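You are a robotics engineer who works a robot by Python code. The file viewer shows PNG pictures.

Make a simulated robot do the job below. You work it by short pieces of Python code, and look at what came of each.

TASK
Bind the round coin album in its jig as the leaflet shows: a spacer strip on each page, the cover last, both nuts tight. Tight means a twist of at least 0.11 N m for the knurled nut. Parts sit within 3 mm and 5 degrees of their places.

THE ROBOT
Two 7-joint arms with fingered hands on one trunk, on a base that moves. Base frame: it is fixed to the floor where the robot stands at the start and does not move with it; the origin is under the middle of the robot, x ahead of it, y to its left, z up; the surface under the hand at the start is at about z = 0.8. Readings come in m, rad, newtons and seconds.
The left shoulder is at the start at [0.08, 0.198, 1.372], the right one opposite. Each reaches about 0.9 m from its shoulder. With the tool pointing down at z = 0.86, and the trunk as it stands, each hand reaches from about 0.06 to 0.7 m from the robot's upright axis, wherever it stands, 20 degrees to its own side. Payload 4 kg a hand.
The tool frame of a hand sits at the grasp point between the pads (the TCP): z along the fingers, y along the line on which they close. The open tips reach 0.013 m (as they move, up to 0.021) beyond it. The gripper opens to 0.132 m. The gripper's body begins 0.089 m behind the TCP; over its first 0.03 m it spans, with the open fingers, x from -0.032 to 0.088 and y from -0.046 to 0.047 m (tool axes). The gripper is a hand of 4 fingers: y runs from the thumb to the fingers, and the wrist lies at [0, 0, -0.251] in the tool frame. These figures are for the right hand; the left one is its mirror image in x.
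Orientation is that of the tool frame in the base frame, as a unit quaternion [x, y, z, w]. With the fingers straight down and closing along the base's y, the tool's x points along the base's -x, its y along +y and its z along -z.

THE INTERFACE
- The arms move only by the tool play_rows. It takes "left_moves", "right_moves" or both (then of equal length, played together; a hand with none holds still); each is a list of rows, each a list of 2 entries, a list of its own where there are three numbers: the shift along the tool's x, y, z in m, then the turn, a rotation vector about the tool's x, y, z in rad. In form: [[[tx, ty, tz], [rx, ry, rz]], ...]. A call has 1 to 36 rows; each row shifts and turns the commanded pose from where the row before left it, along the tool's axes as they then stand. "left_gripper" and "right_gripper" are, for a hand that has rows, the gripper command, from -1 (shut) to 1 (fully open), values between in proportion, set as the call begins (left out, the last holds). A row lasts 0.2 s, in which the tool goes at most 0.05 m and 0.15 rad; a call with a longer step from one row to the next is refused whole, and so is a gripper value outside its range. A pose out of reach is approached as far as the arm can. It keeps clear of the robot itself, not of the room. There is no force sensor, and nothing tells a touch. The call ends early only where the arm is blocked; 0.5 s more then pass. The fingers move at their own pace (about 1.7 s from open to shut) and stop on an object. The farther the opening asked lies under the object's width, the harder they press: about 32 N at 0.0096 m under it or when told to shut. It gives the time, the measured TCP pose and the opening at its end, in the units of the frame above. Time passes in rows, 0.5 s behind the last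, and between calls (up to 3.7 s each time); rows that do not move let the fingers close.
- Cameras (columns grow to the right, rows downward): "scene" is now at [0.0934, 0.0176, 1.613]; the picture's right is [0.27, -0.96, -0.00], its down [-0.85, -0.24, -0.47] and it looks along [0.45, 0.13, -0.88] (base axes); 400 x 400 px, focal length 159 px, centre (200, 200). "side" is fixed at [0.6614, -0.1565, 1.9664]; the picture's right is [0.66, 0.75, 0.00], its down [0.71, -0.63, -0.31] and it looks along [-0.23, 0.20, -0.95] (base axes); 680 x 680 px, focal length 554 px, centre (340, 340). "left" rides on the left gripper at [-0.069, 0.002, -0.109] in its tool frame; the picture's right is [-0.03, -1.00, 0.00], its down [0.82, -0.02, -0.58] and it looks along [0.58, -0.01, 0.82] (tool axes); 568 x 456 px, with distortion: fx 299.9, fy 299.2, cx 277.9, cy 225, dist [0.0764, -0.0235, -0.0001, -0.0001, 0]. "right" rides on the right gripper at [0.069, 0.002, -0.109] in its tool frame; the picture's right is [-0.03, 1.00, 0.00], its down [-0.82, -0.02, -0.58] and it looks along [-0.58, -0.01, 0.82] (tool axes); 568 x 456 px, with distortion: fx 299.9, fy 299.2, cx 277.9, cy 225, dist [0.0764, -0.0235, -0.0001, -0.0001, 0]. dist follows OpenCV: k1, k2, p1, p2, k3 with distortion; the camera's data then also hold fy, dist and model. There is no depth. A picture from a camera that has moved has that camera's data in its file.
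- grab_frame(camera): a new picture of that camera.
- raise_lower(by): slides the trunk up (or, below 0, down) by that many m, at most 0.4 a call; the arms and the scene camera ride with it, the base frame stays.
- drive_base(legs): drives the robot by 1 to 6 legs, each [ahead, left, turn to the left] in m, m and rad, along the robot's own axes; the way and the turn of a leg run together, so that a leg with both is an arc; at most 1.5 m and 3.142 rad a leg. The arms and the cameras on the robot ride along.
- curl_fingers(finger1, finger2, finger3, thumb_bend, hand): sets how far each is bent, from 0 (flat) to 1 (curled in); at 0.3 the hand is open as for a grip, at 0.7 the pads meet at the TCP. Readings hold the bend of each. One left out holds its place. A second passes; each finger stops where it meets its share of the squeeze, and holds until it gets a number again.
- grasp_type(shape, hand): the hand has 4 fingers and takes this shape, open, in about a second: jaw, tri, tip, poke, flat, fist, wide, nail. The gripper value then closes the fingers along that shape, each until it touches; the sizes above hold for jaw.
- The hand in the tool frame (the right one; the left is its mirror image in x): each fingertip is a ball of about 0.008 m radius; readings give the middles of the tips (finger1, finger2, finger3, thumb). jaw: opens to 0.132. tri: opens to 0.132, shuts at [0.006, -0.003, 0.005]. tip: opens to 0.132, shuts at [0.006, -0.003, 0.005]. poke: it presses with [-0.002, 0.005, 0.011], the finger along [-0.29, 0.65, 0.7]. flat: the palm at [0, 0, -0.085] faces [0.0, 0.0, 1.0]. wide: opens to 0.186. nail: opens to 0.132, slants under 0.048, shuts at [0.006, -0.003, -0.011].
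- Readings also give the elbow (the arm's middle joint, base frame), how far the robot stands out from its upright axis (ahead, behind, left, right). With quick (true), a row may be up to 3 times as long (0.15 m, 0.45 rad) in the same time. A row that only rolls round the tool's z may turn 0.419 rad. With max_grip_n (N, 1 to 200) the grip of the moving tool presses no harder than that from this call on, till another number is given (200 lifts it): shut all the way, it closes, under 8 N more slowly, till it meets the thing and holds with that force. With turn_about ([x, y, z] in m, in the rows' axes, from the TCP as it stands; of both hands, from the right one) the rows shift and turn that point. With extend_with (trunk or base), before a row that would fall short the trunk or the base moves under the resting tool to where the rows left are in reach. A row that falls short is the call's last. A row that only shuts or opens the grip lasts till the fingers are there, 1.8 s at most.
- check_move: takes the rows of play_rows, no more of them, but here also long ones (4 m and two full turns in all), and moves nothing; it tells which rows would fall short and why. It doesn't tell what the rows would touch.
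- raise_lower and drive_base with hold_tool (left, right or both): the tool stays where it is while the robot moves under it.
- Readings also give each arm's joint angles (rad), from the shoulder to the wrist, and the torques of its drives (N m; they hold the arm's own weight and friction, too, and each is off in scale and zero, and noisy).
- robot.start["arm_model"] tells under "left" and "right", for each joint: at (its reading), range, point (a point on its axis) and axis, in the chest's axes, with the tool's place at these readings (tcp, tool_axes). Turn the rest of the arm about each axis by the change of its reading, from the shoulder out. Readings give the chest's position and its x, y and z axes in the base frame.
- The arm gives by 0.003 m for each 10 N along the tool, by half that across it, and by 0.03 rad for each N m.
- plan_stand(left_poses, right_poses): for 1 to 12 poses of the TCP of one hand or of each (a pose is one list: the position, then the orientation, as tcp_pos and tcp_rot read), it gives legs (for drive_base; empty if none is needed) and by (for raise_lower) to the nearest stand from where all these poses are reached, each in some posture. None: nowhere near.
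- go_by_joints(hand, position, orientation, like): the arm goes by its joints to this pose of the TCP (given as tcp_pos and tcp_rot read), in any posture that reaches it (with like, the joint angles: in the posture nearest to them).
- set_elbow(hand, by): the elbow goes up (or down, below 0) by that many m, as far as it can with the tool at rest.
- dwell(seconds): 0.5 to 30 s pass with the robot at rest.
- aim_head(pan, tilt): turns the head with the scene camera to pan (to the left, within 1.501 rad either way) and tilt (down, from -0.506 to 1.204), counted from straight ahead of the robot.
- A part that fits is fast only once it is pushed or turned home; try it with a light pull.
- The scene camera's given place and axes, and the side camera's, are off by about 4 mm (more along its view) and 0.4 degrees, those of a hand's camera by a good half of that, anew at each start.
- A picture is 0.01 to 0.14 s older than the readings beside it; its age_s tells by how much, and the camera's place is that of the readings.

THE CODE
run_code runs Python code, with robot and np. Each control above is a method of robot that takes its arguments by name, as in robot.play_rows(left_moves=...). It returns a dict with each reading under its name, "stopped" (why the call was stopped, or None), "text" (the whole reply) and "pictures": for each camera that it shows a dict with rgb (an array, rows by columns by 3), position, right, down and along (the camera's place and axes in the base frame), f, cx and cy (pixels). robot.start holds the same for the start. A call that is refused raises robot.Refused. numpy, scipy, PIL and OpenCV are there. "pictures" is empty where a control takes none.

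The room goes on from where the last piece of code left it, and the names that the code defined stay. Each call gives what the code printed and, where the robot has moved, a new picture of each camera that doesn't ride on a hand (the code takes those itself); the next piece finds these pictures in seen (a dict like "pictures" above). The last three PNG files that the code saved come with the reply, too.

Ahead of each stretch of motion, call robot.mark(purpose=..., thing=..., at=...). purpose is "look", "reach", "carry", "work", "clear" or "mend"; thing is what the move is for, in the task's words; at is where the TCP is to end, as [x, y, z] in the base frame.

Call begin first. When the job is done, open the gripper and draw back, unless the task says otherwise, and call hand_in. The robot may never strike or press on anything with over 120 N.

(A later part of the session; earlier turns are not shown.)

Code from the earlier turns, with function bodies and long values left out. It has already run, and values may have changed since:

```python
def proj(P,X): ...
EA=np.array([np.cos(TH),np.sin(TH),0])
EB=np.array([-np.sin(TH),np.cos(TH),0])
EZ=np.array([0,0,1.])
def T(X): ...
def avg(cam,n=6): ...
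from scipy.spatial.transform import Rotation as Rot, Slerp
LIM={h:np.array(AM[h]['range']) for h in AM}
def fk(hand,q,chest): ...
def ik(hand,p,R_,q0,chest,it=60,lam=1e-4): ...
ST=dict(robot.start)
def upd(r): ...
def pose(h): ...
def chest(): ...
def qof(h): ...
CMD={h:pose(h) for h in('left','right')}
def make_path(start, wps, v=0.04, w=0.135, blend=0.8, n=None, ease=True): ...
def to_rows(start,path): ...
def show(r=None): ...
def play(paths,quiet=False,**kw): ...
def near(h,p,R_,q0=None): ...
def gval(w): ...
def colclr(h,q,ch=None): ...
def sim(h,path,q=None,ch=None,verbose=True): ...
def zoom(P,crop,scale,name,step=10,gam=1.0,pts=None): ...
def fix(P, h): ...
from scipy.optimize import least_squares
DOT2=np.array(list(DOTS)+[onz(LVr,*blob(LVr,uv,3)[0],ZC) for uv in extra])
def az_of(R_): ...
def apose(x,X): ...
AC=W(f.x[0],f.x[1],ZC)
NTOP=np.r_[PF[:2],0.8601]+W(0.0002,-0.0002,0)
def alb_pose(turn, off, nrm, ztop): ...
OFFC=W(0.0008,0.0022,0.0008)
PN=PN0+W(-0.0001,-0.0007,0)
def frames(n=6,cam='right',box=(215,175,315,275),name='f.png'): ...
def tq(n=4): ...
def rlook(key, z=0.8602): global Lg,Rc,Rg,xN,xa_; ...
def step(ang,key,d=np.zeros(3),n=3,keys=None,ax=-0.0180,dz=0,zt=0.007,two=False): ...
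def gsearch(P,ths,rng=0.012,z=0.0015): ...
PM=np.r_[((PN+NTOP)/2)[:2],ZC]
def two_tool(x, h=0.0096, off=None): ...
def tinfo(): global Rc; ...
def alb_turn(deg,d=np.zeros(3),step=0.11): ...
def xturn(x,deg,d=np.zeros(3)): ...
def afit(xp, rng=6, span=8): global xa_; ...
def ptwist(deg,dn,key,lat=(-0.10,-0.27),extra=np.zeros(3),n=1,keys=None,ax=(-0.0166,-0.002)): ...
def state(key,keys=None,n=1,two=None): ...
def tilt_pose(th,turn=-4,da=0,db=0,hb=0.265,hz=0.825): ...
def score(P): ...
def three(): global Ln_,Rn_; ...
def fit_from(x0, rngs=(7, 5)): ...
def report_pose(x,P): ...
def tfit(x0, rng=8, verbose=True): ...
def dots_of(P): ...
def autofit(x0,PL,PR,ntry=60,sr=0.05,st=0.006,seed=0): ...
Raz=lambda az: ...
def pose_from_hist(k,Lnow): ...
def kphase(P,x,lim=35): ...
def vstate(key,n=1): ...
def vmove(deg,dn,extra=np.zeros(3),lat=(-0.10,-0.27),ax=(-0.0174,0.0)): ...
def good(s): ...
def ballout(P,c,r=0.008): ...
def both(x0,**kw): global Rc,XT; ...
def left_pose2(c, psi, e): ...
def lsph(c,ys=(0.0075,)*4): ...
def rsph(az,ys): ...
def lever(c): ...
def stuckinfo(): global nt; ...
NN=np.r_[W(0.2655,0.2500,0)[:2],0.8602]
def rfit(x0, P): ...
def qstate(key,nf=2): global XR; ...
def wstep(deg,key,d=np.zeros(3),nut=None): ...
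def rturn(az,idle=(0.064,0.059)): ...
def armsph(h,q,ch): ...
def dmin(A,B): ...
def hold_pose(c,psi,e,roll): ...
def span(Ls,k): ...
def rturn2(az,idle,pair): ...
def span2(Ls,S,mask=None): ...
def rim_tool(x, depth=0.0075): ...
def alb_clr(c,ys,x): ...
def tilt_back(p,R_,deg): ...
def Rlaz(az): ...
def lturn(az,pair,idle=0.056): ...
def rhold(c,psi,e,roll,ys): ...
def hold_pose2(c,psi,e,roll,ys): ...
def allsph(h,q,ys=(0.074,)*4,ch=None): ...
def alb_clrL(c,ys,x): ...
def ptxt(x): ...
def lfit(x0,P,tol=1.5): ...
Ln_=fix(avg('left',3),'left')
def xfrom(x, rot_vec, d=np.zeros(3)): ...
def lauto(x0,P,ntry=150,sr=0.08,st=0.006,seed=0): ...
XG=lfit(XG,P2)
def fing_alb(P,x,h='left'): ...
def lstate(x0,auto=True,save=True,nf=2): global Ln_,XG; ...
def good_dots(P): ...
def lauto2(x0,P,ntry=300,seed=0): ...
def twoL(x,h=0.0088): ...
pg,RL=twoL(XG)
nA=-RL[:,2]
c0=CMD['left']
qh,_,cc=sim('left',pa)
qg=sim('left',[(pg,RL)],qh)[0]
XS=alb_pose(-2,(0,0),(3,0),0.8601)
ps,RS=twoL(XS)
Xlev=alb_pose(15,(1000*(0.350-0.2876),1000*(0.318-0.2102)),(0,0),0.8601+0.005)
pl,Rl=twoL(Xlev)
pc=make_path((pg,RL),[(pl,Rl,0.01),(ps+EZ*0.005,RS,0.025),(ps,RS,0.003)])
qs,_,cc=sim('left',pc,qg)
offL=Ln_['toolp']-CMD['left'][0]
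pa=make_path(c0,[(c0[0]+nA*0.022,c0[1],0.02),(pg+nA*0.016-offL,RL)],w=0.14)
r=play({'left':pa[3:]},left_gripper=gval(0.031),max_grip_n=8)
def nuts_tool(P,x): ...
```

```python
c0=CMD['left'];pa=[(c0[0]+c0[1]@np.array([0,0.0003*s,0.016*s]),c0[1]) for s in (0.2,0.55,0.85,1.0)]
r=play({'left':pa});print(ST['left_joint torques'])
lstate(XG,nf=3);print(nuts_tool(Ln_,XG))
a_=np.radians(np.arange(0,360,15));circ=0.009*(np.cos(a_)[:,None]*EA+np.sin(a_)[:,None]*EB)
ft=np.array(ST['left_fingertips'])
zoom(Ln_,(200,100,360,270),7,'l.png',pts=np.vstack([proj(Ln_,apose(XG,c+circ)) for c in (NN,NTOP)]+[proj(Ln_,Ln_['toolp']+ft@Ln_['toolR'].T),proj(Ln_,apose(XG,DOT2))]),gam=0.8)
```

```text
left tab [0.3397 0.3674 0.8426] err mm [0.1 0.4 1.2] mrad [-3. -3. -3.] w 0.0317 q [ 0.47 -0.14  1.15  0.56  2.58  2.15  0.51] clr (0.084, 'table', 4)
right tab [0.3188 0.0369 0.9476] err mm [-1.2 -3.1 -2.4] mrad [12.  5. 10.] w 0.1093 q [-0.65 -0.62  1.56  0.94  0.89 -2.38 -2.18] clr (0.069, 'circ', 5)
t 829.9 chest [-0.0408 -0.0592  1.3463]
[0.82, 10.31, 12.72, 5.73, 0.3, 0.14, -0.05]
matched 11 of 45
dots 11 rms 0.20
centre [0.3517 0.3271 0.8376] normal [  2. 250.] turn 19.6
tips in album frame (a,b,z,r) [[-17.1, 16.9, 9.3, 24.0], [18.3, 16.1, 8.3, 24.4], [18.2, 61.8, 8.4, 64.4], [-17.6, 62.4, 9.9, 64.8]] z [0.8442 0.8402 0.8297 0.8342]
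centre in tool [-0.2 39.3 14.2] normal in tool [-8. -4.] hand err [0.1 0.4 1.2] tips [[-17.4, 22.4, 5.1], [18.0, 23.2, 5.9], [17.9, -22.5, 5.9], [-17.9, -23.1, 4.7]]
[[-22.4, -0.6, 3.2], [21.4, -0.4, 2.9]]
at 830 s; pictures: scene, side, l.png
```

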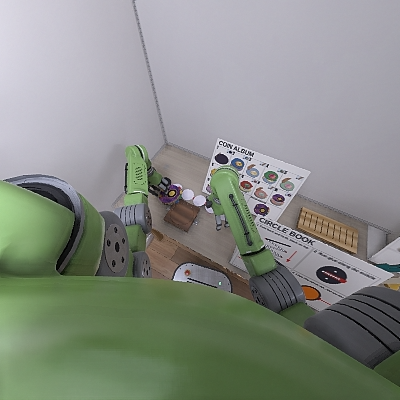

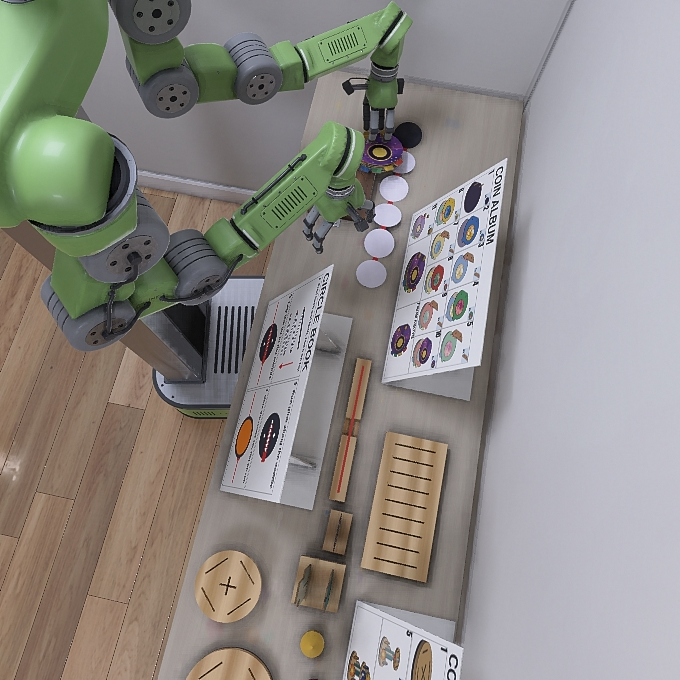

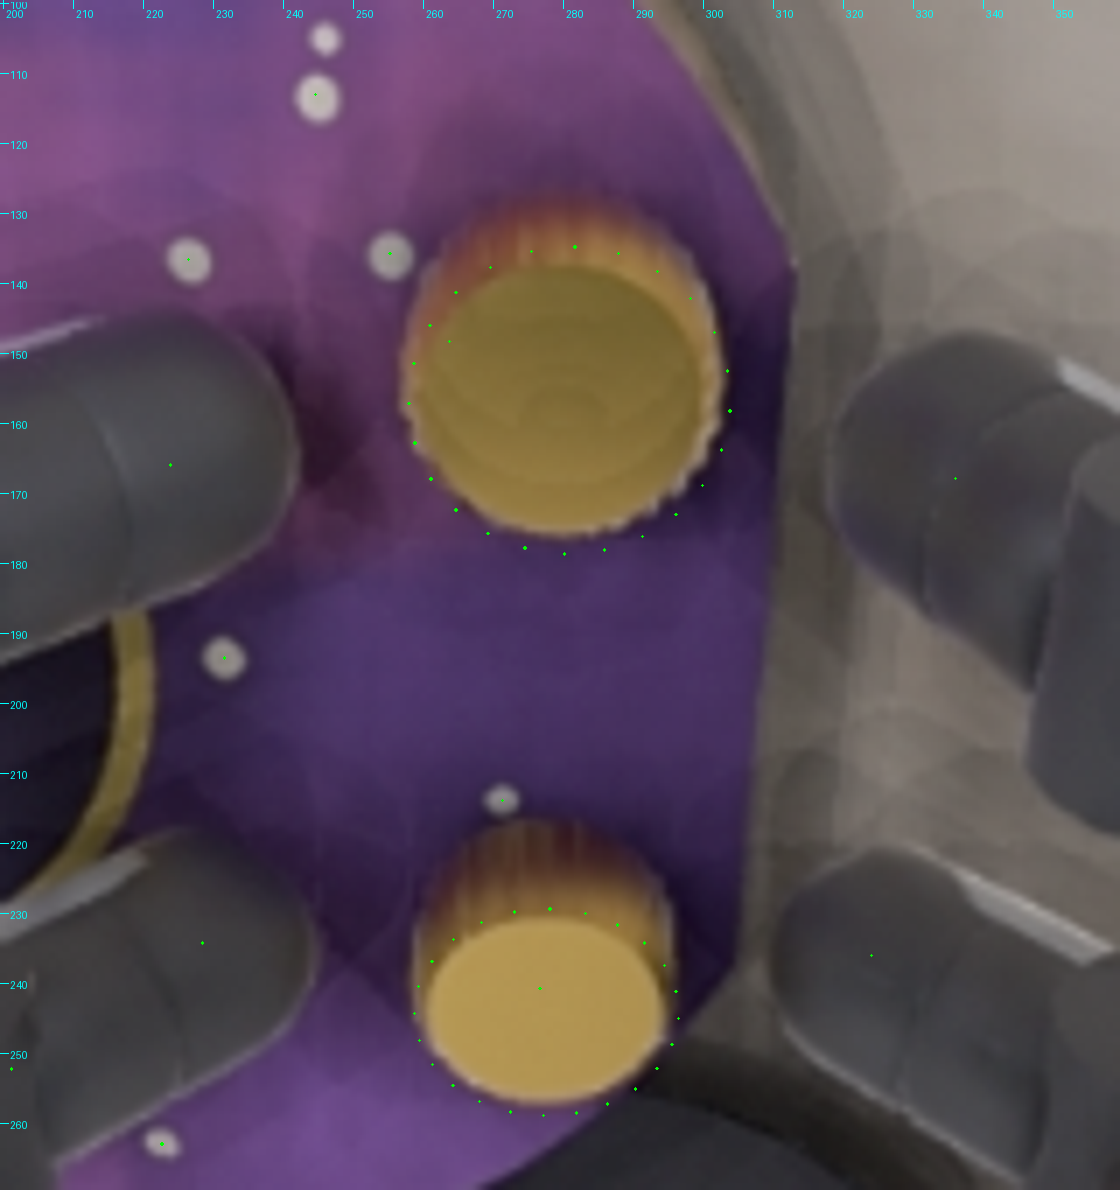

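```python
import time
def inhand(P,x):
    Ra=Rot.from_rotvec(x[:3]).as_matrix();return (P['toolR'].T@Ra,(apose(x,AC)-P['toolp'])@P['toolR'])
def from_hand(P,ih):
    y=np.zeros(12);y[:3]=Rot.from_matrix(P['toolR']@ih[0]).as_rotvec();y[3:6]=P['toolp']+P['toolR']@ih[1]-apose(y,AC);return y
def qL(ih,tag=''):
    global XG,Ln_,IH
    P=fix(robot.grab_frame(camera='left')['pictures']['left'],'left');Ln_=P;D=good_dots(P);x0=from_hand(P,ih);best=(-1,x0,{})
    m=apose(x0,(NN+NTOP)/2);ax=P['toolR'][:,0]
    for dr in (0,0.04,-0.04,0.09,-0.09,0.15,-0.15):
        x=np.zeros(12);x[:3]=(Rot.from_rotvec(ax*dr)*Rot.from_rotvec(x0[:3])).as_rotvec();x[3:6]=m-apose(x,(NN+NTOP)/2)
        for tol in (12,5,1.6):
            uv=proj(P,apose(x,DOT2));d=np.linalg.norm(uv[:,None]-D[None],axis=2);j=d.argmin(1);o={i:D[j[i]] for i in range(len(uv)) if d[i].min()<tol and d[:,j[i]].argmin()==i}
            if len(o)<5: o={};break
            x[:6]=least_squares(lambda y:((proj(P,apose(y,DOT2[list(o)]))-np.array(list(o.values())))/(tol/6)).ravel(),x[:6],x_scale=0.001,loss='cauchy',max_nfev=15).x
        if len(o)>best[0]: best=(len(o),x.copy(),o)
        if len(o)>=9: break
    XG=best[1];IH=inhand(P,XG);nt=np.array(nuts_tool(P,XG));nr=1000*(Rot.from_rotvec(XG[:3]).apply(EZ)@P['toolR'])[:2]
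    print(tag,'t',ST['time'],'dots',best[0],'nuts',nt.tolist(),'normal in tool',np.round(nr),'err',np.round(1000*T(pose('left')[0]-CMD['left'][0]),1),'tips',np.round(1000*np.array(ST['left_fingertips']),1).tolist(),end=' ');ptxt(XG)
    return best[0],nt,nr
def tool_for(xt,ih,off):
    R_=Rot.from_rotvec(xt[:3]).as_matrix()@ih[0].T;return apose(xt,AC)-R_@ih[1]-off[0],R_@off[1].T
def offs(P): return P['toolp']-CMD['left'][0],CMD['left'][1].T@P['toolR']
IH=inhand(Ln_,XG);t0=time.time();qL(IH,'before');print(time.time()-t0)
Xlev=alb_pose(17,(1000*(0.348-0.2876),1000*(0.319-0.2102)),(0,15),0.8601+0.005)
cg=CMD['left'];cl=tool_for(Xlev,IH,offs(Ln_));pl=make_path(cg,[(cl[0],cl[1],0.005)],w=0.06);print(len(pl),T(cg[0]),T(cl[0]))
print(robot.check_move(left_moves=to_rows(cg,pl))['text'][:60])
robot.mark(purpose='mend',thing='coin album (lift by both nuts)',at=[float(v) for v in cl[0]])
r=play({'left':[cg]*3},left_gripper=gval(0.0135),max_grip_n=8,quiet=True)
n,nt,nr=qL(IH,'gripped');P_a=Ln_
if n>=7 and nt[:,2].max()<4.2 and np.abs(nt[:,1]).max()<2.5:
    r=play({'left':pl},quiet=True);n,nt,nr=qL(IH,'lifted')
zoom(Ln_,(20,0,440,340),3,'l.png',pts=proj(Ln_,apose(XG,DOT2)),gam=0.8)
```

```text
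before t 829.9 dots 11 nuts [[-22.3, -0.7, 2.9], [21.5, -0.4, 2.8]] normal in tool [-5. -3.] err [0.1 0.4 1.2] tips [[-17.4, 22.4, 5.1], [18.0, 23.2, 5.9], [17.9, -22.5, 5.9], [-17.9, -23.1, 4.7]] centre [0.3517 0.3272 0.8377] normal [  5. 251.] turn 19.4
0.7061657905578613
8 [0.3396 0.3669 0.8414] [0.3378 0.3572 0.8672]
every row is in reach
left fingertips at the last pose, as n
gripped t 831.4 dots 10 nuts [[-22.2, -0.7, 2.7], [21.5, -0.5, 2.3]] normal in tool [-11.  -8.] err [ 0.1 -0.6  0.5] tips [[-17.6, 13.8, 3.8], [18.4, 13.7, 5.1], [17.4, -14.0, 3.9], [-18.0, -13.5, 4.4]] centre [0.3506 0.3272 0.8392] normal [ -3. 252.] turn 19.6
lifted t 833.3 dots 10 nuts [[-22.1, -0.2, 3.0], [21.7, -0.3, 2.7]] normal in tool [-9. 54.] err [ 0.5 -0.8  1.9] tips [[-17.6, 13.8, 3.8], [18.4, 13.7, 5.1], [17.4, -14.0, 3.9], [-18.0, -13.5, 4.4]] centre [0.3479 0.3196 0.8541] normal [ 11. -42.] turn 17.3
at 833 s; pictures: scene, side, l.png
```

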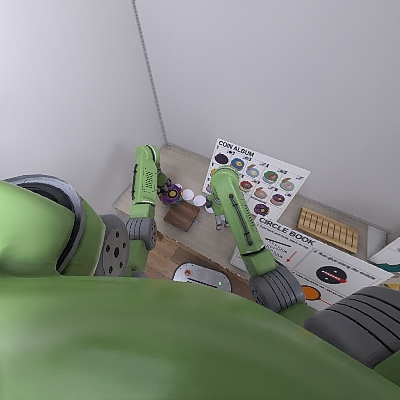

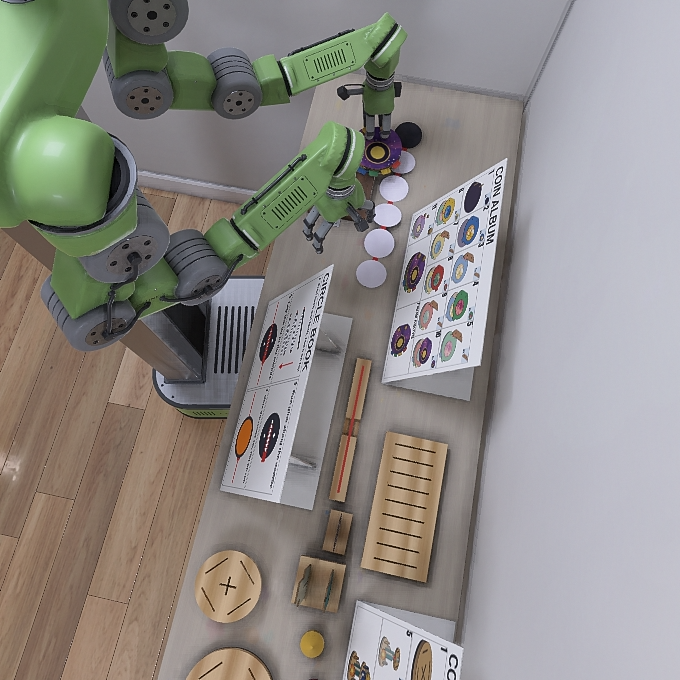

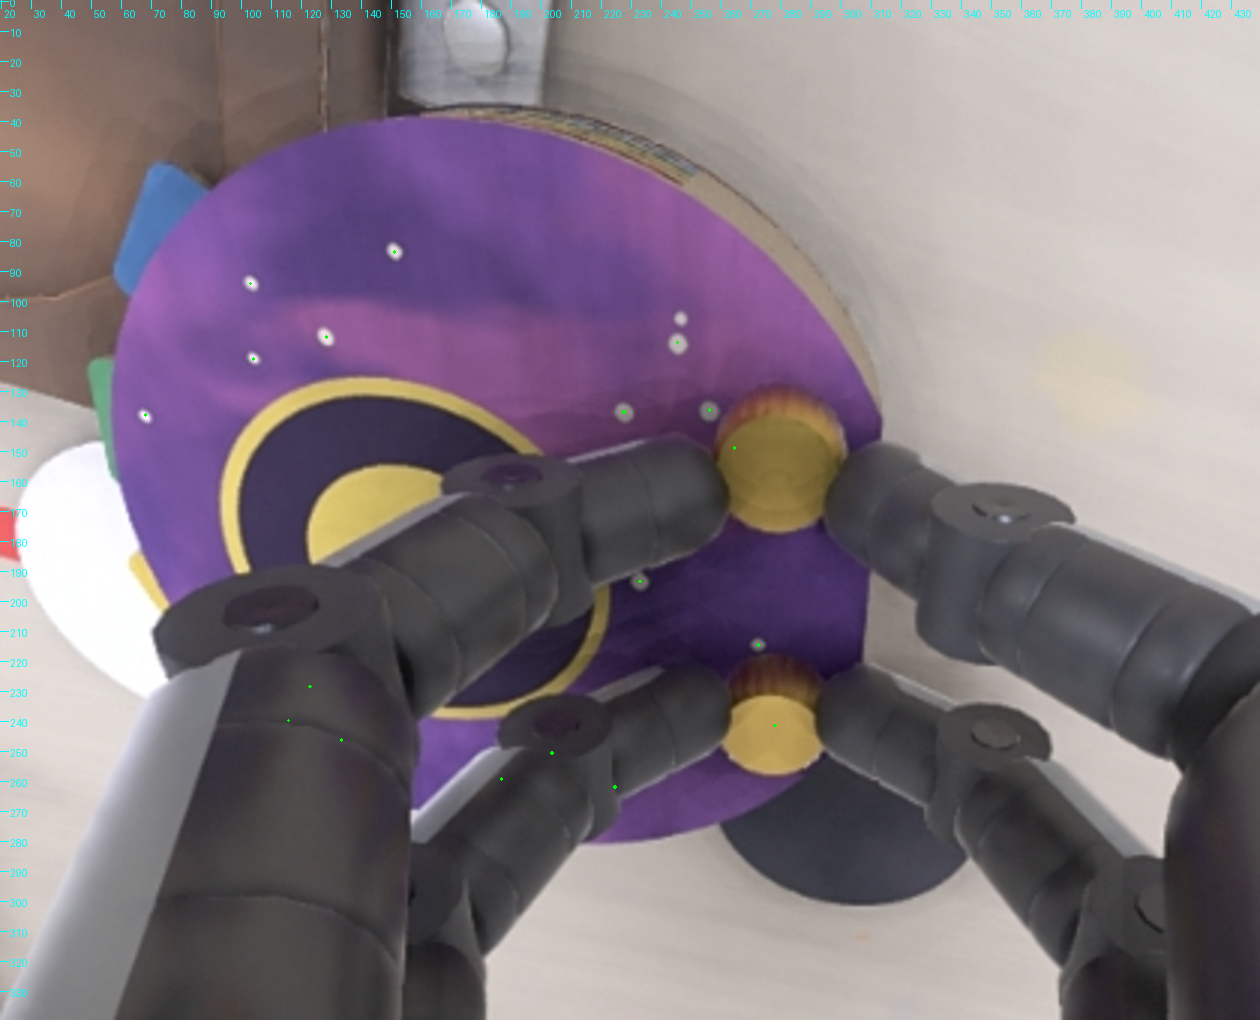

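```python
n,nt,nr=qL(IH,'held')
of=offs(Ln_);X1=alb_pose(15,(1000*(0.340-0.2876),1000*(0.305-0.2102)),(3,-10),0.8601+0.007);X2=alb_pose(-2,(0,0),(3,-10),0.8601+0.006)
c1=tool_for(X1,IH,of);c2=tool_for(X2,IH,of);pc=make_path(CMD['left'],[(c1[0],c1[1],0.012),(c2[0],c2[1],0.016)],w=0.07,blend=1.0);print(len(pc))
ck=robot.check_move(left_moves=to_rows(CMD['left'],pc))['text'];print(ck[:80])
assert ck.startswith('every') and nt[:,2].max()<4.0
robot.mark(purpose='mend',thing='coin album (back into its jig)',at=[float(v) for v in c2[0]])
r=play({'left':pc});n,nt,nr=qL(IH,'over the seat')
Rn_=fix(avg('right',2),'right')
zoom(Ln_,(0,0,460,380),3,'l.png',pts=proj(Ln_,apose(XG,DOT2)),gam=0.8);zoom(Rn_,(80,160,320,360),5,'r.png',pts=proj(Rn_,apose(XG,DOT2)),gam=0.8)
```

```text
held t 833.3 dots 10 nuts [[-22.1, -0.2, 3.0], [21.7, -0.3, 2.7]] normal in tool [-9. 54.] err [ 0.5 -0.8  1.9] tips [[-17.6, 13.8, 3.8], [18.4, 13.7, 5.1], [17.4, -14.0, 3.9], [-18.0, -13.5, 4.4]] centre [0.3479 0.3196 0.8541] normal [ 11. -42.] turn 17.3
11
every row is in reach
left fingertips at the last pose, as now bent (base frame)
STOPPED stopped in row 9 (left hand): the arm was blocked; the commanded pose is now the measured one | time: 835.9
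left_tcp_pos: [0.0749, 0.4084, 0.8677]
left_tcp_rot: [0.939, 0.344, 0.005, 0.02]
left_grip_width: 0.0142
left_shape: jaw
left_bend: [0.67, 0.67, 0.67, 0.66]
left_fingertips: [[-0.0177, 0.0131, 0.0035], [0.0178, 0.0128, 0.0037], [0.0184, -0.0135, 0.0045], [-0.0188, -0.0125, 0.0044]]
left_joint angles: [0.223, -0.686, 1.41, 1.004, 2.419, 2.169, 0.45]
left_joint torques: [0.4, 5.57, 12.41
left tab [0.305  0.2818 0.8677] err mm [-32.9 -75.4   0.5] mrad [-34.  -5. 236.] w 0.0142 q [ 0.22 -0.69  1.41  1.    2.42  2.17  0.45] clr (0.111, 'table', 4)
right tab [0.3199 0.0379 0.9467] err mm [-0.1 -2.1 -3.3] mrad [12.  5. 10.] w 0.1093 q [-0.64 -0.62  1.58  0.93  0.91 -2.4  -2.17] clr (0.07, 'circ', 5)
t 835.9 chest [-0.0405 -0.0584  1.3387]
over the seat t 835.9 dots 11 nuts [[-20.9, -0.5, 5.6], [22.8, -0.3, 6.2]] normal in tool [10. 72.] err [0. 0. 0.] tips [[-17.7, 13.1, 3.5], [17.8, 12.8, 3.7], [18.4, -13.5, 4.5], [-18.8, -12.5, 4.4]] centre [0.3064 0.2428 0.849 ] normal [ 16. -32.] turn 3.4
at 836 s; pictures: scene, side, l.png, r.png
```

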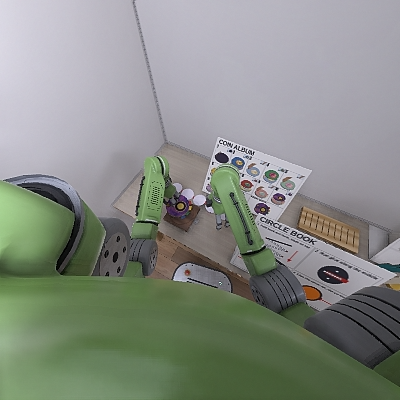

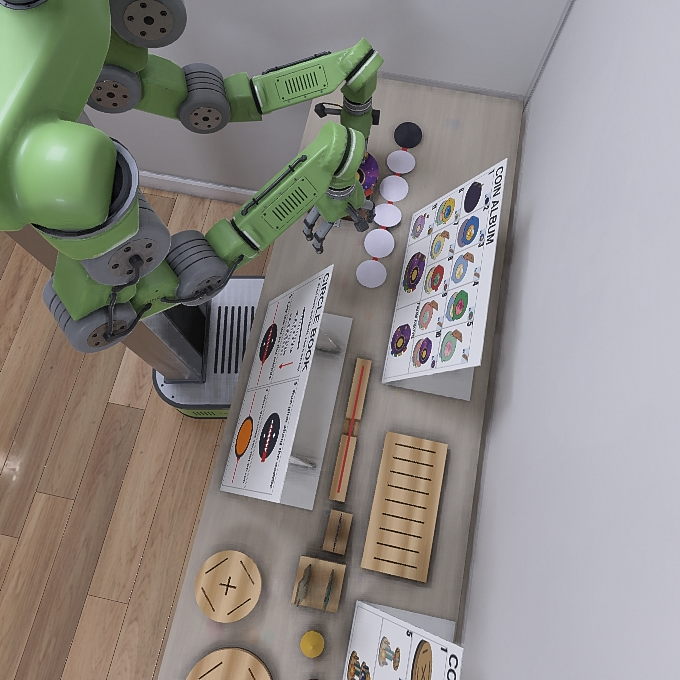

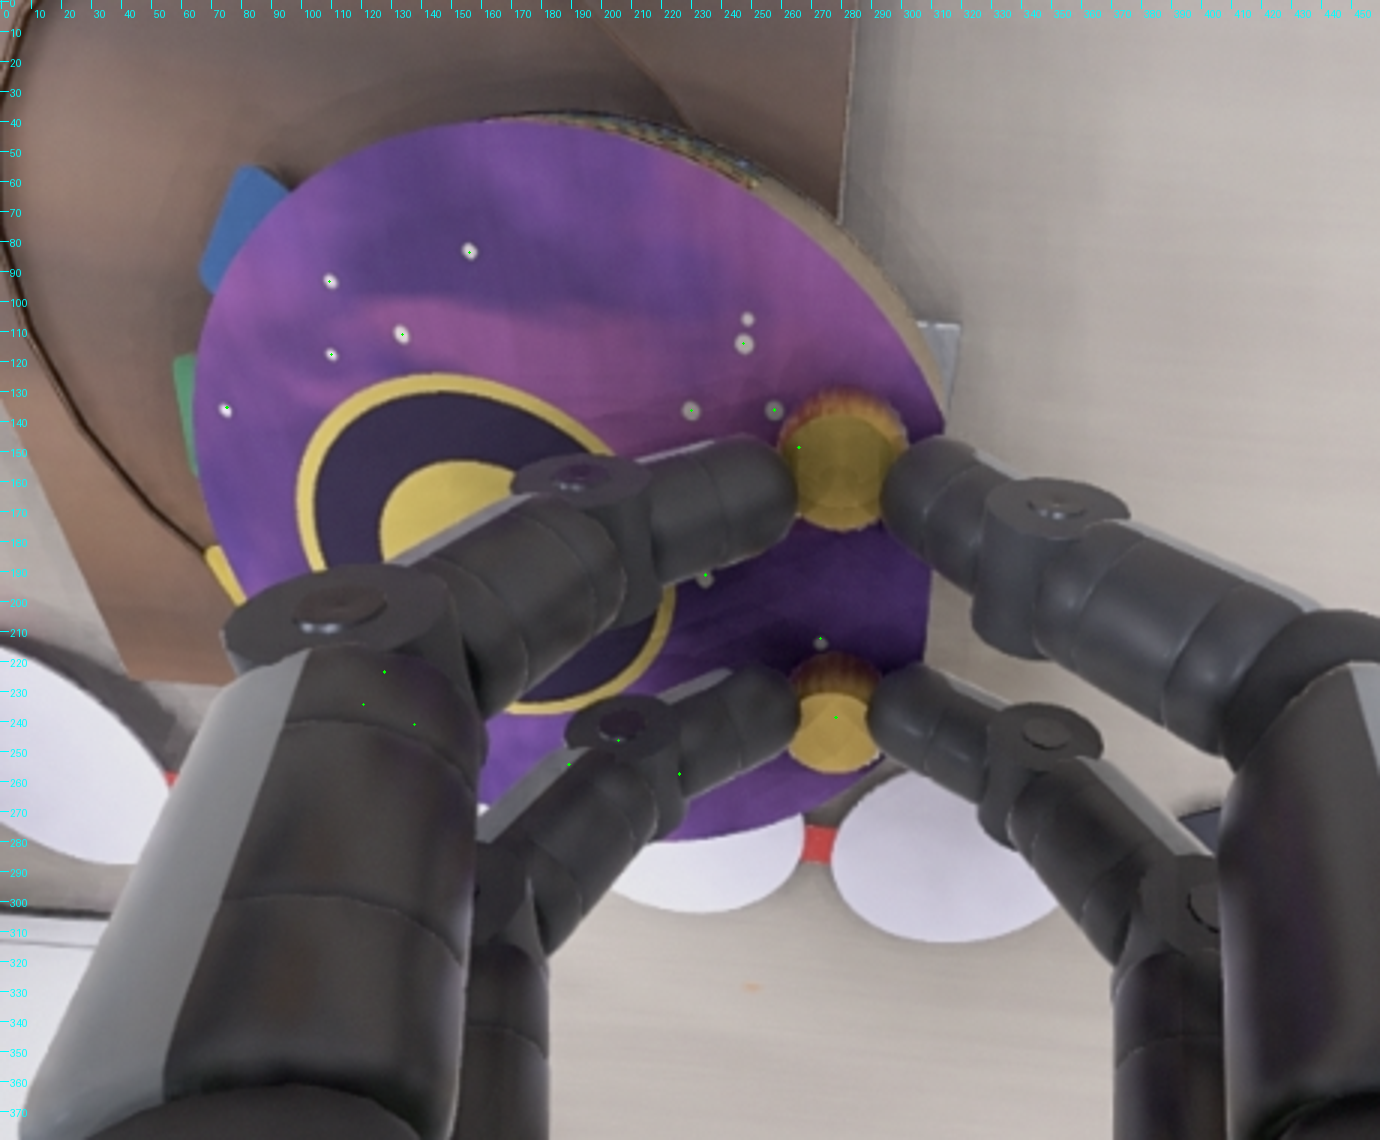

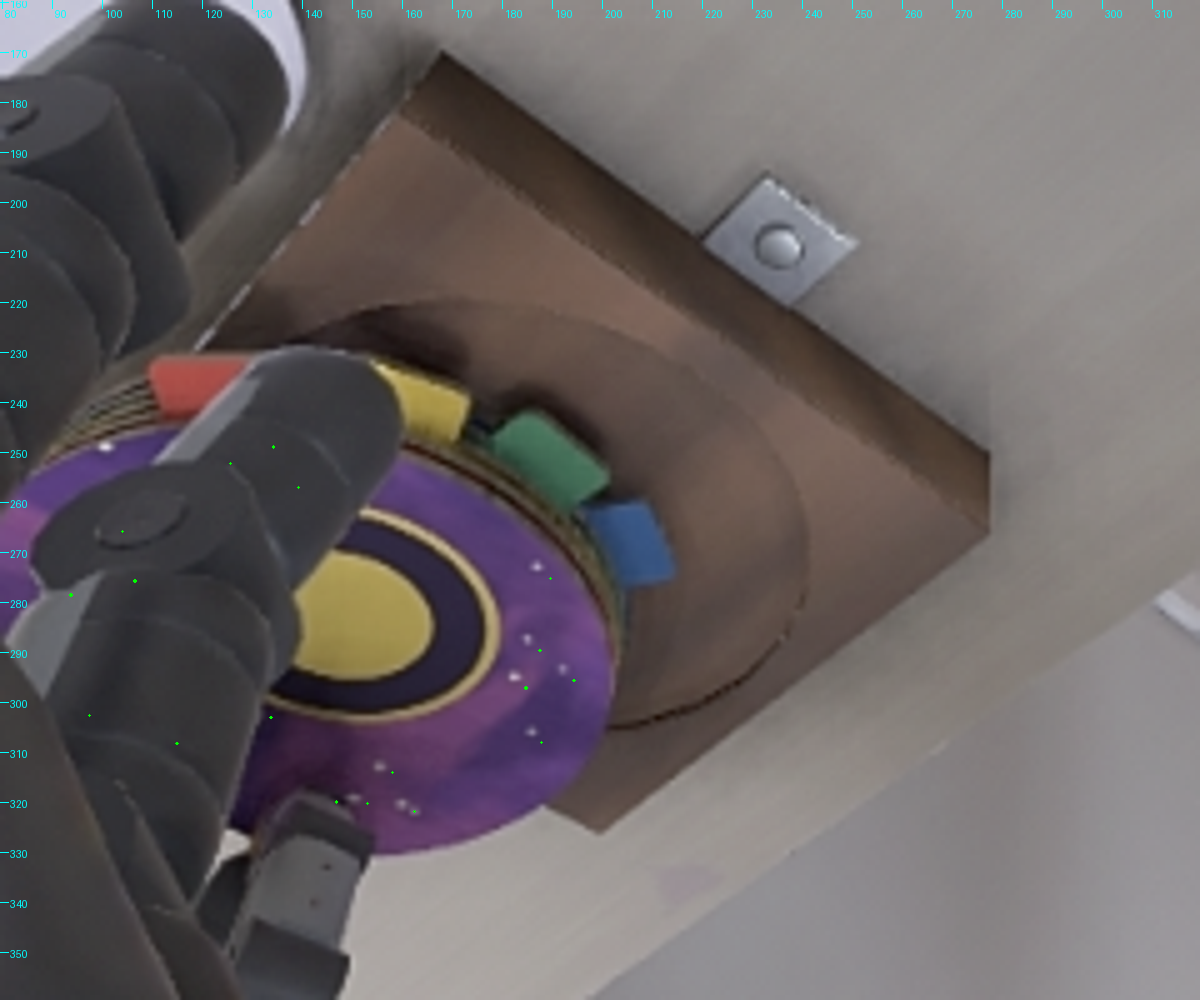

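```python
print(r['text'][:1500])
n,nt,nr=qL(IH,'now');lstate(XG,nf=2,save=False);print(nuts_tool(Ln_,XG))
q=qof('left');ch=chest();pts=fk('left',q,ch)[2];print('col',colclr('left',q),'joints in chest',np.round((pts-ch[0])@ch[1],3).tolist(),'to right',dmin(allsph('left',q,(0.017,)*4),allsph('right',qof('right'))))
# other elbow postures at the seat
for q3 in (0.4,0.6,0.8,1.0,1.2,1.4,1.55,1.63):
    qq=q.copy();qq[2]=q3;old=LIM['left'].copy();LIM['left'][2]=[q3-0.021,q3+0.021];qq,e=ik('left',*c2,qq,ch,it=200);LIM['left'][:]=old
    print(q3,np.round(qq,2),'%.4f'%e,colclr('left',qq),np.round((fk('left',qq,ch)[2][2:4]-ch[0])@ch[1],3).tolist())
pR,RR=two_tool(XG);print(T(pR),az_of(RR));qq,e=near('right',pR,RR);print(np.round(qq,2),e,colclr('right',qq))
S=avg('side',3);zoom(S,(40,0,400,300),4,'s.png')
```

```text
time: 835.9
left_tcp_pos: [0.0749, 0.4084, 0.8677]
left_tcp_rot: [0.939, 0.344, 0.005, 0.02]
left_grip_width: 0.0142
left_shape: jaw
left_bend: [0.67, 0.67, 0.67, 0.66]
left_fingertips: [[-0.0177, 0.0131, 0.0035], [0.0178, 0.0128, 0.0037], [0.0184, -0.0135, 0.0045], [-0.0188, -0.0125, 0.0044]]
left_joint angles: [0.223, -0.686, 1.41, 1.004, 2.419, 2.169, 0.45]
left_joint torques: [0.4, 5.57, 12.41, 6.28, -0.02, 0.05, -0.06]
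left_elbow: [-0.0776, 0.1463, 1.111]
right_tcp_pos: [0.2332, 0.2223, 0.9467]
right_tcp_rot: [0.998, -0.067, 0.003, -0.006]
right_grip_width: 0.1093
right_shape: jaw
right_bend: [0.37, 0.37, 0.37, 0.37]
right_fingertips: [[0.018, 0.0623, 0.0058], [-0.0181, 0.0631, 0.0064], [-0.018, -0.0632, 0.005], [0.0178, -0.0629, 0.0048]]
right_joint angles: [-0.644, -0.618, 1.585, 0.927, 0.908, -2.403, -2.171]
right_joint torques: [0.6, 5.42, 12.38, 7.41, -0.04, -0.19, 0.04]
right_elbow: [0.2076, -0.0831, 1.1343]
left joints allow a turn about the tool's z of: [0.175, -2.967]
trunk travel left (down, up): [-0.749, 0.091]
robot x, y, heading: [-0.0001, -0.0726, 0.849]
stands out: [0.473, 0.275, 0.332, 0.337]
chest position: [0.0026, -0.071, 1.3387]
chest axes: [[0.6598, 0.7514, -0.0018], [-0.7514, 0.6598, -0.0009], [0.0005, 0.002, 1.0]]
head pan, tilt: [0.274, 1.084]
stopped in row 9 (left hand): the arm was blocked; the commanded pose is now the measured one
now t 835.9 dots 11 nuts [[-20.9, -0.5, 5.6], [22.8, -0.3, 6.2]] normal in tool [10. 71.] err [0. 0. 0.] tips [[-17.7, 13.1, 3.5], [17.8, 12.8, 3.7], [18.4, -13.5, 4.5], [-18.8, -12.5, 4.4]] centre [0.3064 0.2428 0.849 ] normal [ 16. -31.] turn 3.4
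matched 10 of 53
dots 10 rms 0.20
centre [0.3063 0.2429 0.8504] normal [-19. -38.] turn 3.5
tips in album frame (a,b,z,r) [[-18.2, 26.4, 13.6, 32.0], [17.3, 26.5, 12.6, 31.7], [17.9, 52.7, 9.8, 55.7], [-19.3, 51.8, 10.9, 55.3]] z [0.8646 0.8643 0.8625 0.8627]
centre in tool [ 0.9 38.3 18.6] normal in tool [-25.  75.] hand err [0. 0. 0.] tips [[-17.7, 13.1, 3.5], [17.8, 12.8, 3.7], [18.4, -13.5, 4.5], [-18.8, -12.5, 4.4]]
[[-21.6, -0.5, 4.8], [22.2, -0.4, 3.9]]
col -0.016 joints in chest [[0.079, 0.198, 0.1], [0.079, 0.198, 0.0], [-0.024, 0.174, -0.13], [0.11, 0.205, -0.232], [0.21, 0.227, -0.252], [0.41, 0.273, -0.219], [0.409, 0.27, -0.289]] to right 0.12731050544090722
0.4 [ 0.14 -0.23  0.4   1.85  1.92  2.82 -0.06] 0.0001 0.035 [[0.042, 0.192, -0.164], [0.106, 0.201, -0.323]]
0.6 [ 0.14 -0.34  0.6   1.73  2.03  2.7   0.05] 0.0000 0.021 [[0.024, 0.19, -0.158], [0.102, 0.201, -0.311]]
0.8 [ 0.14 -0.45  0.8   1.59  2.14  2.57  0.15] 0.0001 0.008 [[0.007, 0.187, -0.151], [0.098, 0.2, -0.296]]
1.0 [ 0.14 -0.56  1.    1.44  2.23  2.45  0.25] 0.0000 -0.001 [[-0.009, 0.185, -0.142], [0.094, 0.2, -0.279]]
1.2 [ 0.14 -0.67  1.2   1.28  2.32  2.32  0.33] 0.0001 -0.007 [[-0.024, 0.183, -0.131], [0.091, 0.199, -0.258]]
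1.4 [ 0.14 -0.78  1.4   1.11  2.4   2.19  0.41] 0.0000 -0.009 [[-0.037, 0.181, -0.12], [0.089, 0.199, -0.235]]
1.55 [ 0.14 -0.85  1.55  0.98  2.46  2.1   0.47] 0.0000 -0.01 [[-0.046, 0.18, -0.111], [0.088, 0.199, -0.216]]
1.63 [ 0.14 -0.89  1.63  0.9   2.49  2.04  0.5 ] 0.0000 -0.011 [[-0.05, 0.179, -0.106], [0.089, 0.199, -0.205]]
[0.3025 0.2794 0.8658] 4.238589149051487
[-0.95  0.54  0.42  0.69  0.64 -1.97 -2.98] 0.00019590904982049508 0.099
at 836 s; pictures: s.png
```

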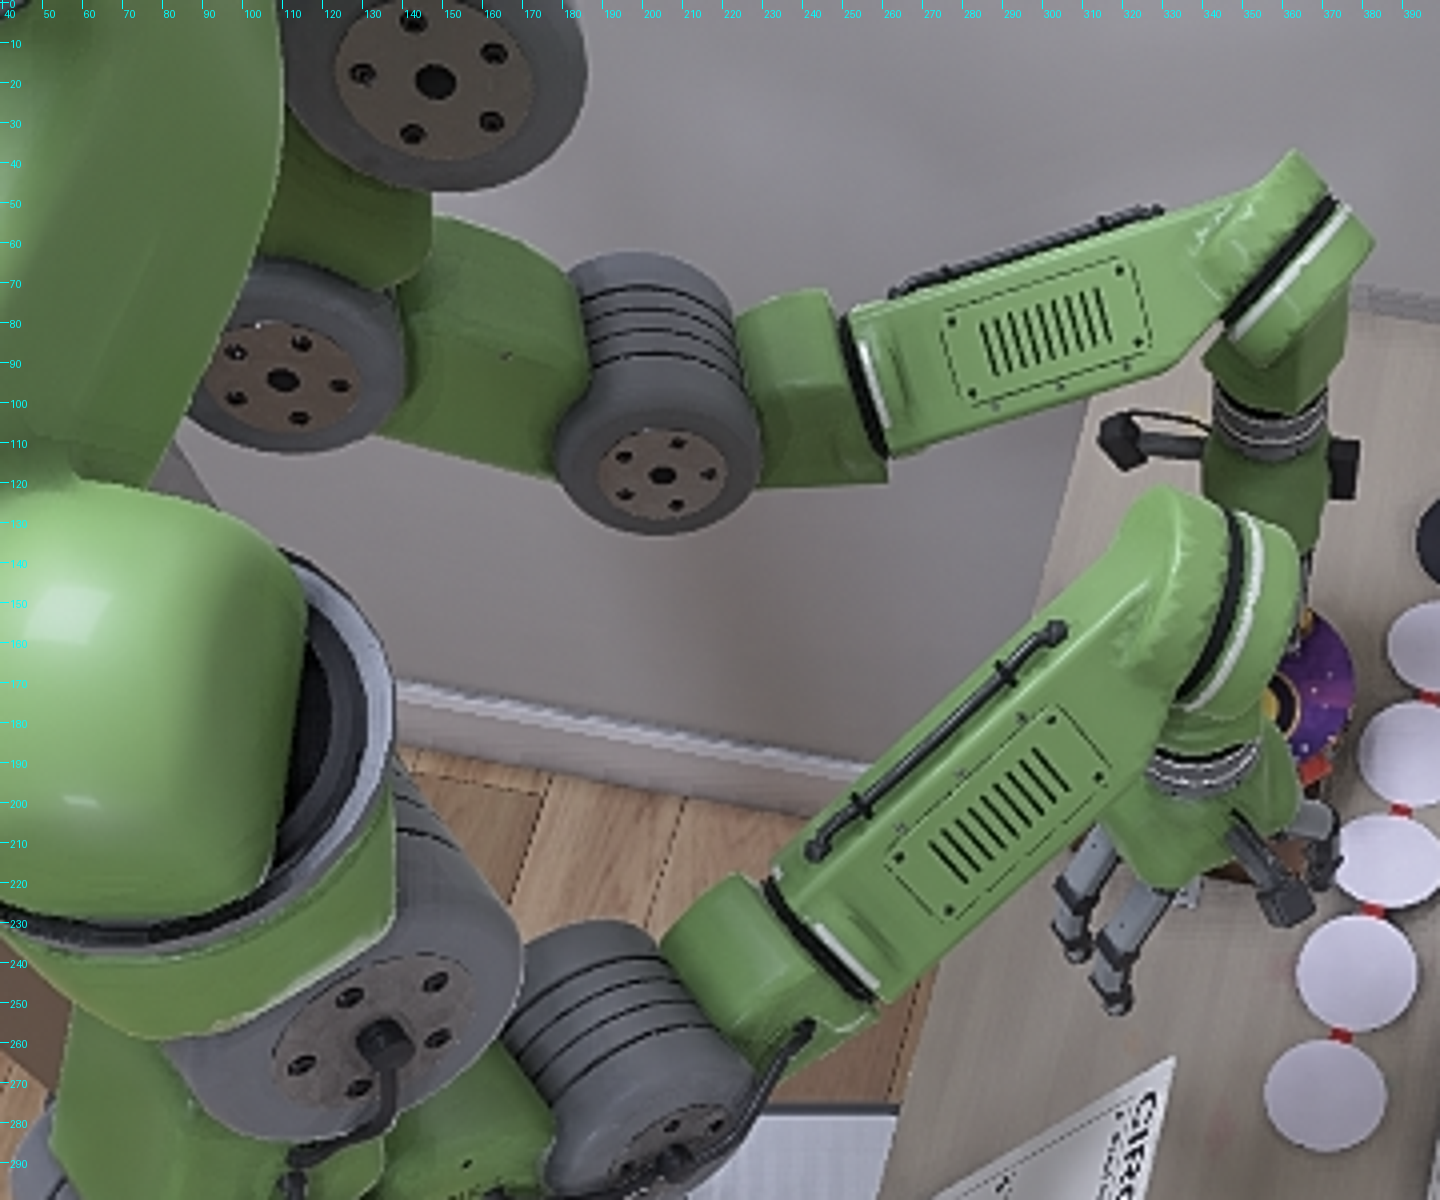

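```python
c0=CMD['left']
robot.mark(purpose='mend',thing='coin album (fresh hold on both nuts)',at=[float(v) for v in c0[0]])
r=play({'left':[c0]},left_gripper=gval(0.029),quiet=True)
r=upd(robot.set_elbow(hand='left',by=-0.07));print(r['stopped'],r['text'][-200:]);show();print('col',colclr('left',qof('left')))
lstate(XG,nf=3);print(nuts_tool(Ln_,XG))
```

```text
None ds out: [0.472, 0.275, 0.331, 0.337]
chest position: [0.0029, -0.0728, 1.3402]
chest axes: [[0.6599, 0.7514, -0.0012], [-0.7514, 0.6599, -0.0005], [0.0004, 0.0013, 1.0]]
head pan, tilt: [0.274, 1.084]
left tab [0.3037 0.2811 0.869 ] err mm [-1.3 -0.7  1.3] mrad [1. 3. 0.] w 0.0272 q [ 0.22 -0.69  1.41  1.    2.42  2.17  0.45] clr (0.113, 'table', 4)
right tab [0.3189 0.0378 0.9474] err mm [-1.1 -2.2 -2.6] mrad [12.  5. 10.] w 0.1093 q [-0.64 -0.62  1.58  0.93  0.91 -2.4  -2.17] clr (0.068, 'circ', 5)
t 838.4 chest [-0.0414 -0.06    1.3402]
col -0.016
matched 11 of 46
dots 11 rms 0.22
centre [0.3056 0.2425 0.8492] normal [5. 1.] turn 3.6
tips in album frame (a,b,z,r) [[-19.8, 17.0, 14.2, 26.1], [16.7, 16.6, 13.5, 23.5], [17.0, 60.0, 13.0, 62.4], [-20.3, 61.6, 10.9, 64.8]] z [0.8635 0.8626 0.8621 0.8601]
centre in tool [ 1.5 38.6 20.1] normal in tool [ 2. 38.] hand err [-1.3 -0.7  1.3] tips [[-18.3, 22.2, 5.3], [18.2, 22.5, 6.1], [18.5, -20.9, 4.9], [-18.8, -22.5, 6.9]]
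[[-20.6, -0.8, 7.2], [23.2, -0.6, 7.4]]
at 838 s; pictures: scene, side, l.png
```

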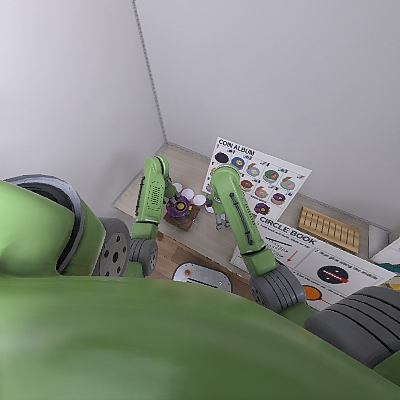

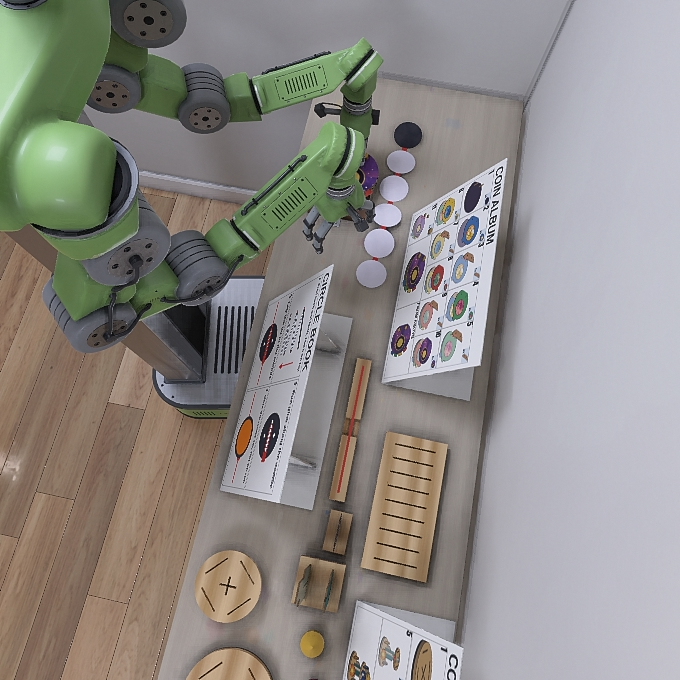

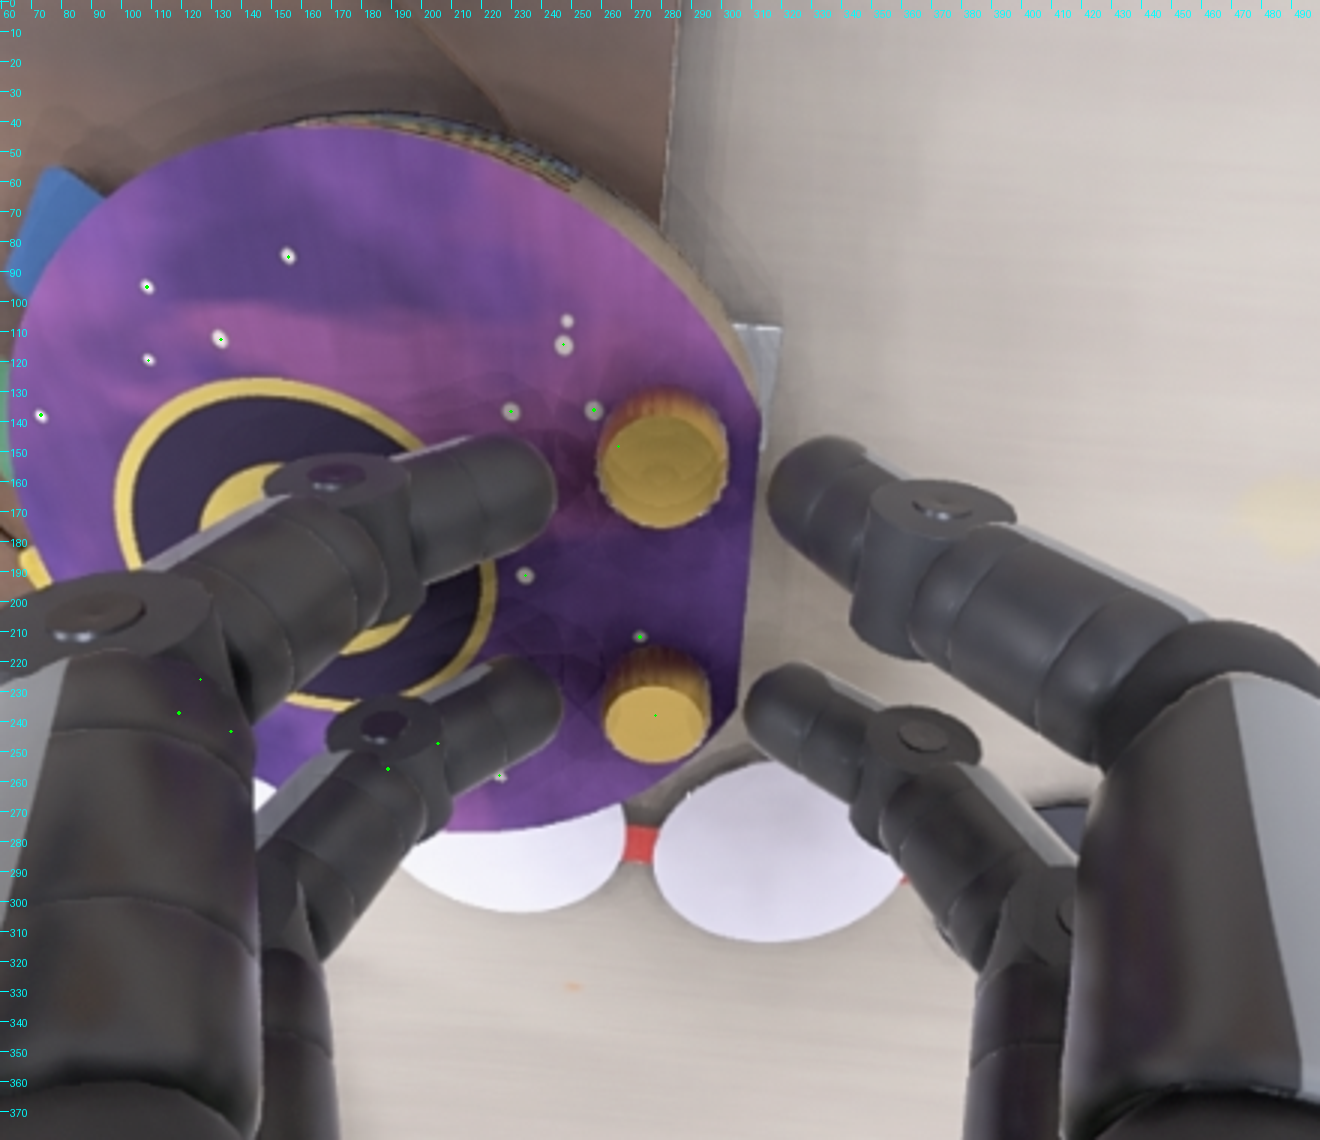

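```python
print([l for l in r['text'].split('\n') if 'elbow' in l or 'mov' in l]);print({k:v for k,v in r.items() if k not in ST or 'elbow' in k})
q=qof('left');ch=chest()
XS=alb_pose(-2,(0,0),(3,0),0.8601);ps,RS=twoL(XS);pg,RL=twoL(XG)
def scan(ch,q3=None):
    qq=q.copy();out=[]
    for t in np.linspace(0,1,5):
        qq,e=ik('left',pg+(ps-pg)*t,RL,qq,ch,it=200);out.append(float(colclr('left',qq,ch)))
    return out,np.round(qq,2),round(e,4)
print(scan(ch))
for nm,d in (('back',-0.05*ch[1][:,0]),('right',-0.05*ch[1][:,1]),('left',0.05*ch[1][:,1]),('up',0.05*EZ),('down',-0.05*EZ),('back.1',-0.1*ch[1][:,0])):
    print(nm,scan((ch[0]+d,ch[1])))
for an in (0.1,-0.1,0.2,-0.2):
    print('turn',an,scan((ch[0],Rot.from_rotvec(EZ*an).as_matrix()@ch[1])))
print(T(ch[1][:,0]),T(ch[1][:,1]))
```

```text
['left_elbow: [-0.0791, 0.1475, 1.1067]', 'right_elbow: [0.2076, -0.0831, 1.1343]']
{'left_elbow': [-0.0791, 0.1475, 1.1067], 'right_elbow': [0.2076, -0.0831, 1.1343]}
([-0.013, -0.012, -0.011, -0.009, -0.007], array([ 0.12, -0.8 ,  1.4 ,  1.12,  2.4 ,  2.14,  0.56]), np.float64(0.0002))
back ([0.006, 0.004, 0.003, 0.002, 0.001], array([ 0.11, -0.57,  1.35,  0.93,  2.4 ,  2.14,  0.58]), np.float64(0.0001))
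right ([-0.022, -0.024, -0.025, -0.025, -0.024], array([ 0.28, -0.77,  1.42,  1.06,  2.41,  2.12,  0.41]), np.float64(0.0002))
left ([0.002, 0.004, 0.007, 0.009, 0.012], array([-0.04, -0.8 ,  1.38,  1.14,  2.4 ,  2.15,  0.71]), np.float64(0.0002))
up ([-0.01, -0.01, -0.009, -0.008, -0.006], array([ 0.12, -0.72,  1.25,  1.08,  2.49,  1.98,  0.65]), np.float64(0.0002))
down ([-0.015, -0.014, -0.012, -0.01, -0.008], array([ 0.12, -0.87,  1.55,  1.13,  2.3 ,  2.3 ,  0.46]), np.float64(0.0002))
back.1 ([0.039, 0.034, 0.031, 0.027, 0.024], array([ 0.09, -0.32,  1.26,  0.77,  2.42,  2.11,  0.61]), np.float64(0.0001))
turn 0.1 ([0.003, 0.003, 0.004, 0.006, 0.008], array([-0.01, -0.71,  1.38,  1.05,  2.4 ,  2.14,  0.59]), np.float64(0.0002))
turn -0.1 ([-0.031, -0.031, -0.029, -0.028, -0.026], array([ 0.26, -0.89,  1.42,  1.18,  2.41,  2.12,  0.53]), np.float64(0.0002))
turn 0.2 ([0.017, 0.017, 0.018, 0.019, 0.021], array([-0.12, -0.61,  1.36,  0.98,  2.4 ,  2.14,  0.6 ]), np.float64(0.0001))
turn -0.2 ([-0.051, -0.051, -0.05, -0.049, -0.047], array([ 0.41, -0.96,  1.43,  1.23,  2.42,  2.11,  0.49]), np.float64(0.0002))
[ 0.9787  0.2052 -0.0012] [-0.2052  0.9787 -0.0005]
at 838 s; pictures: none, as the robot has not moved
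```

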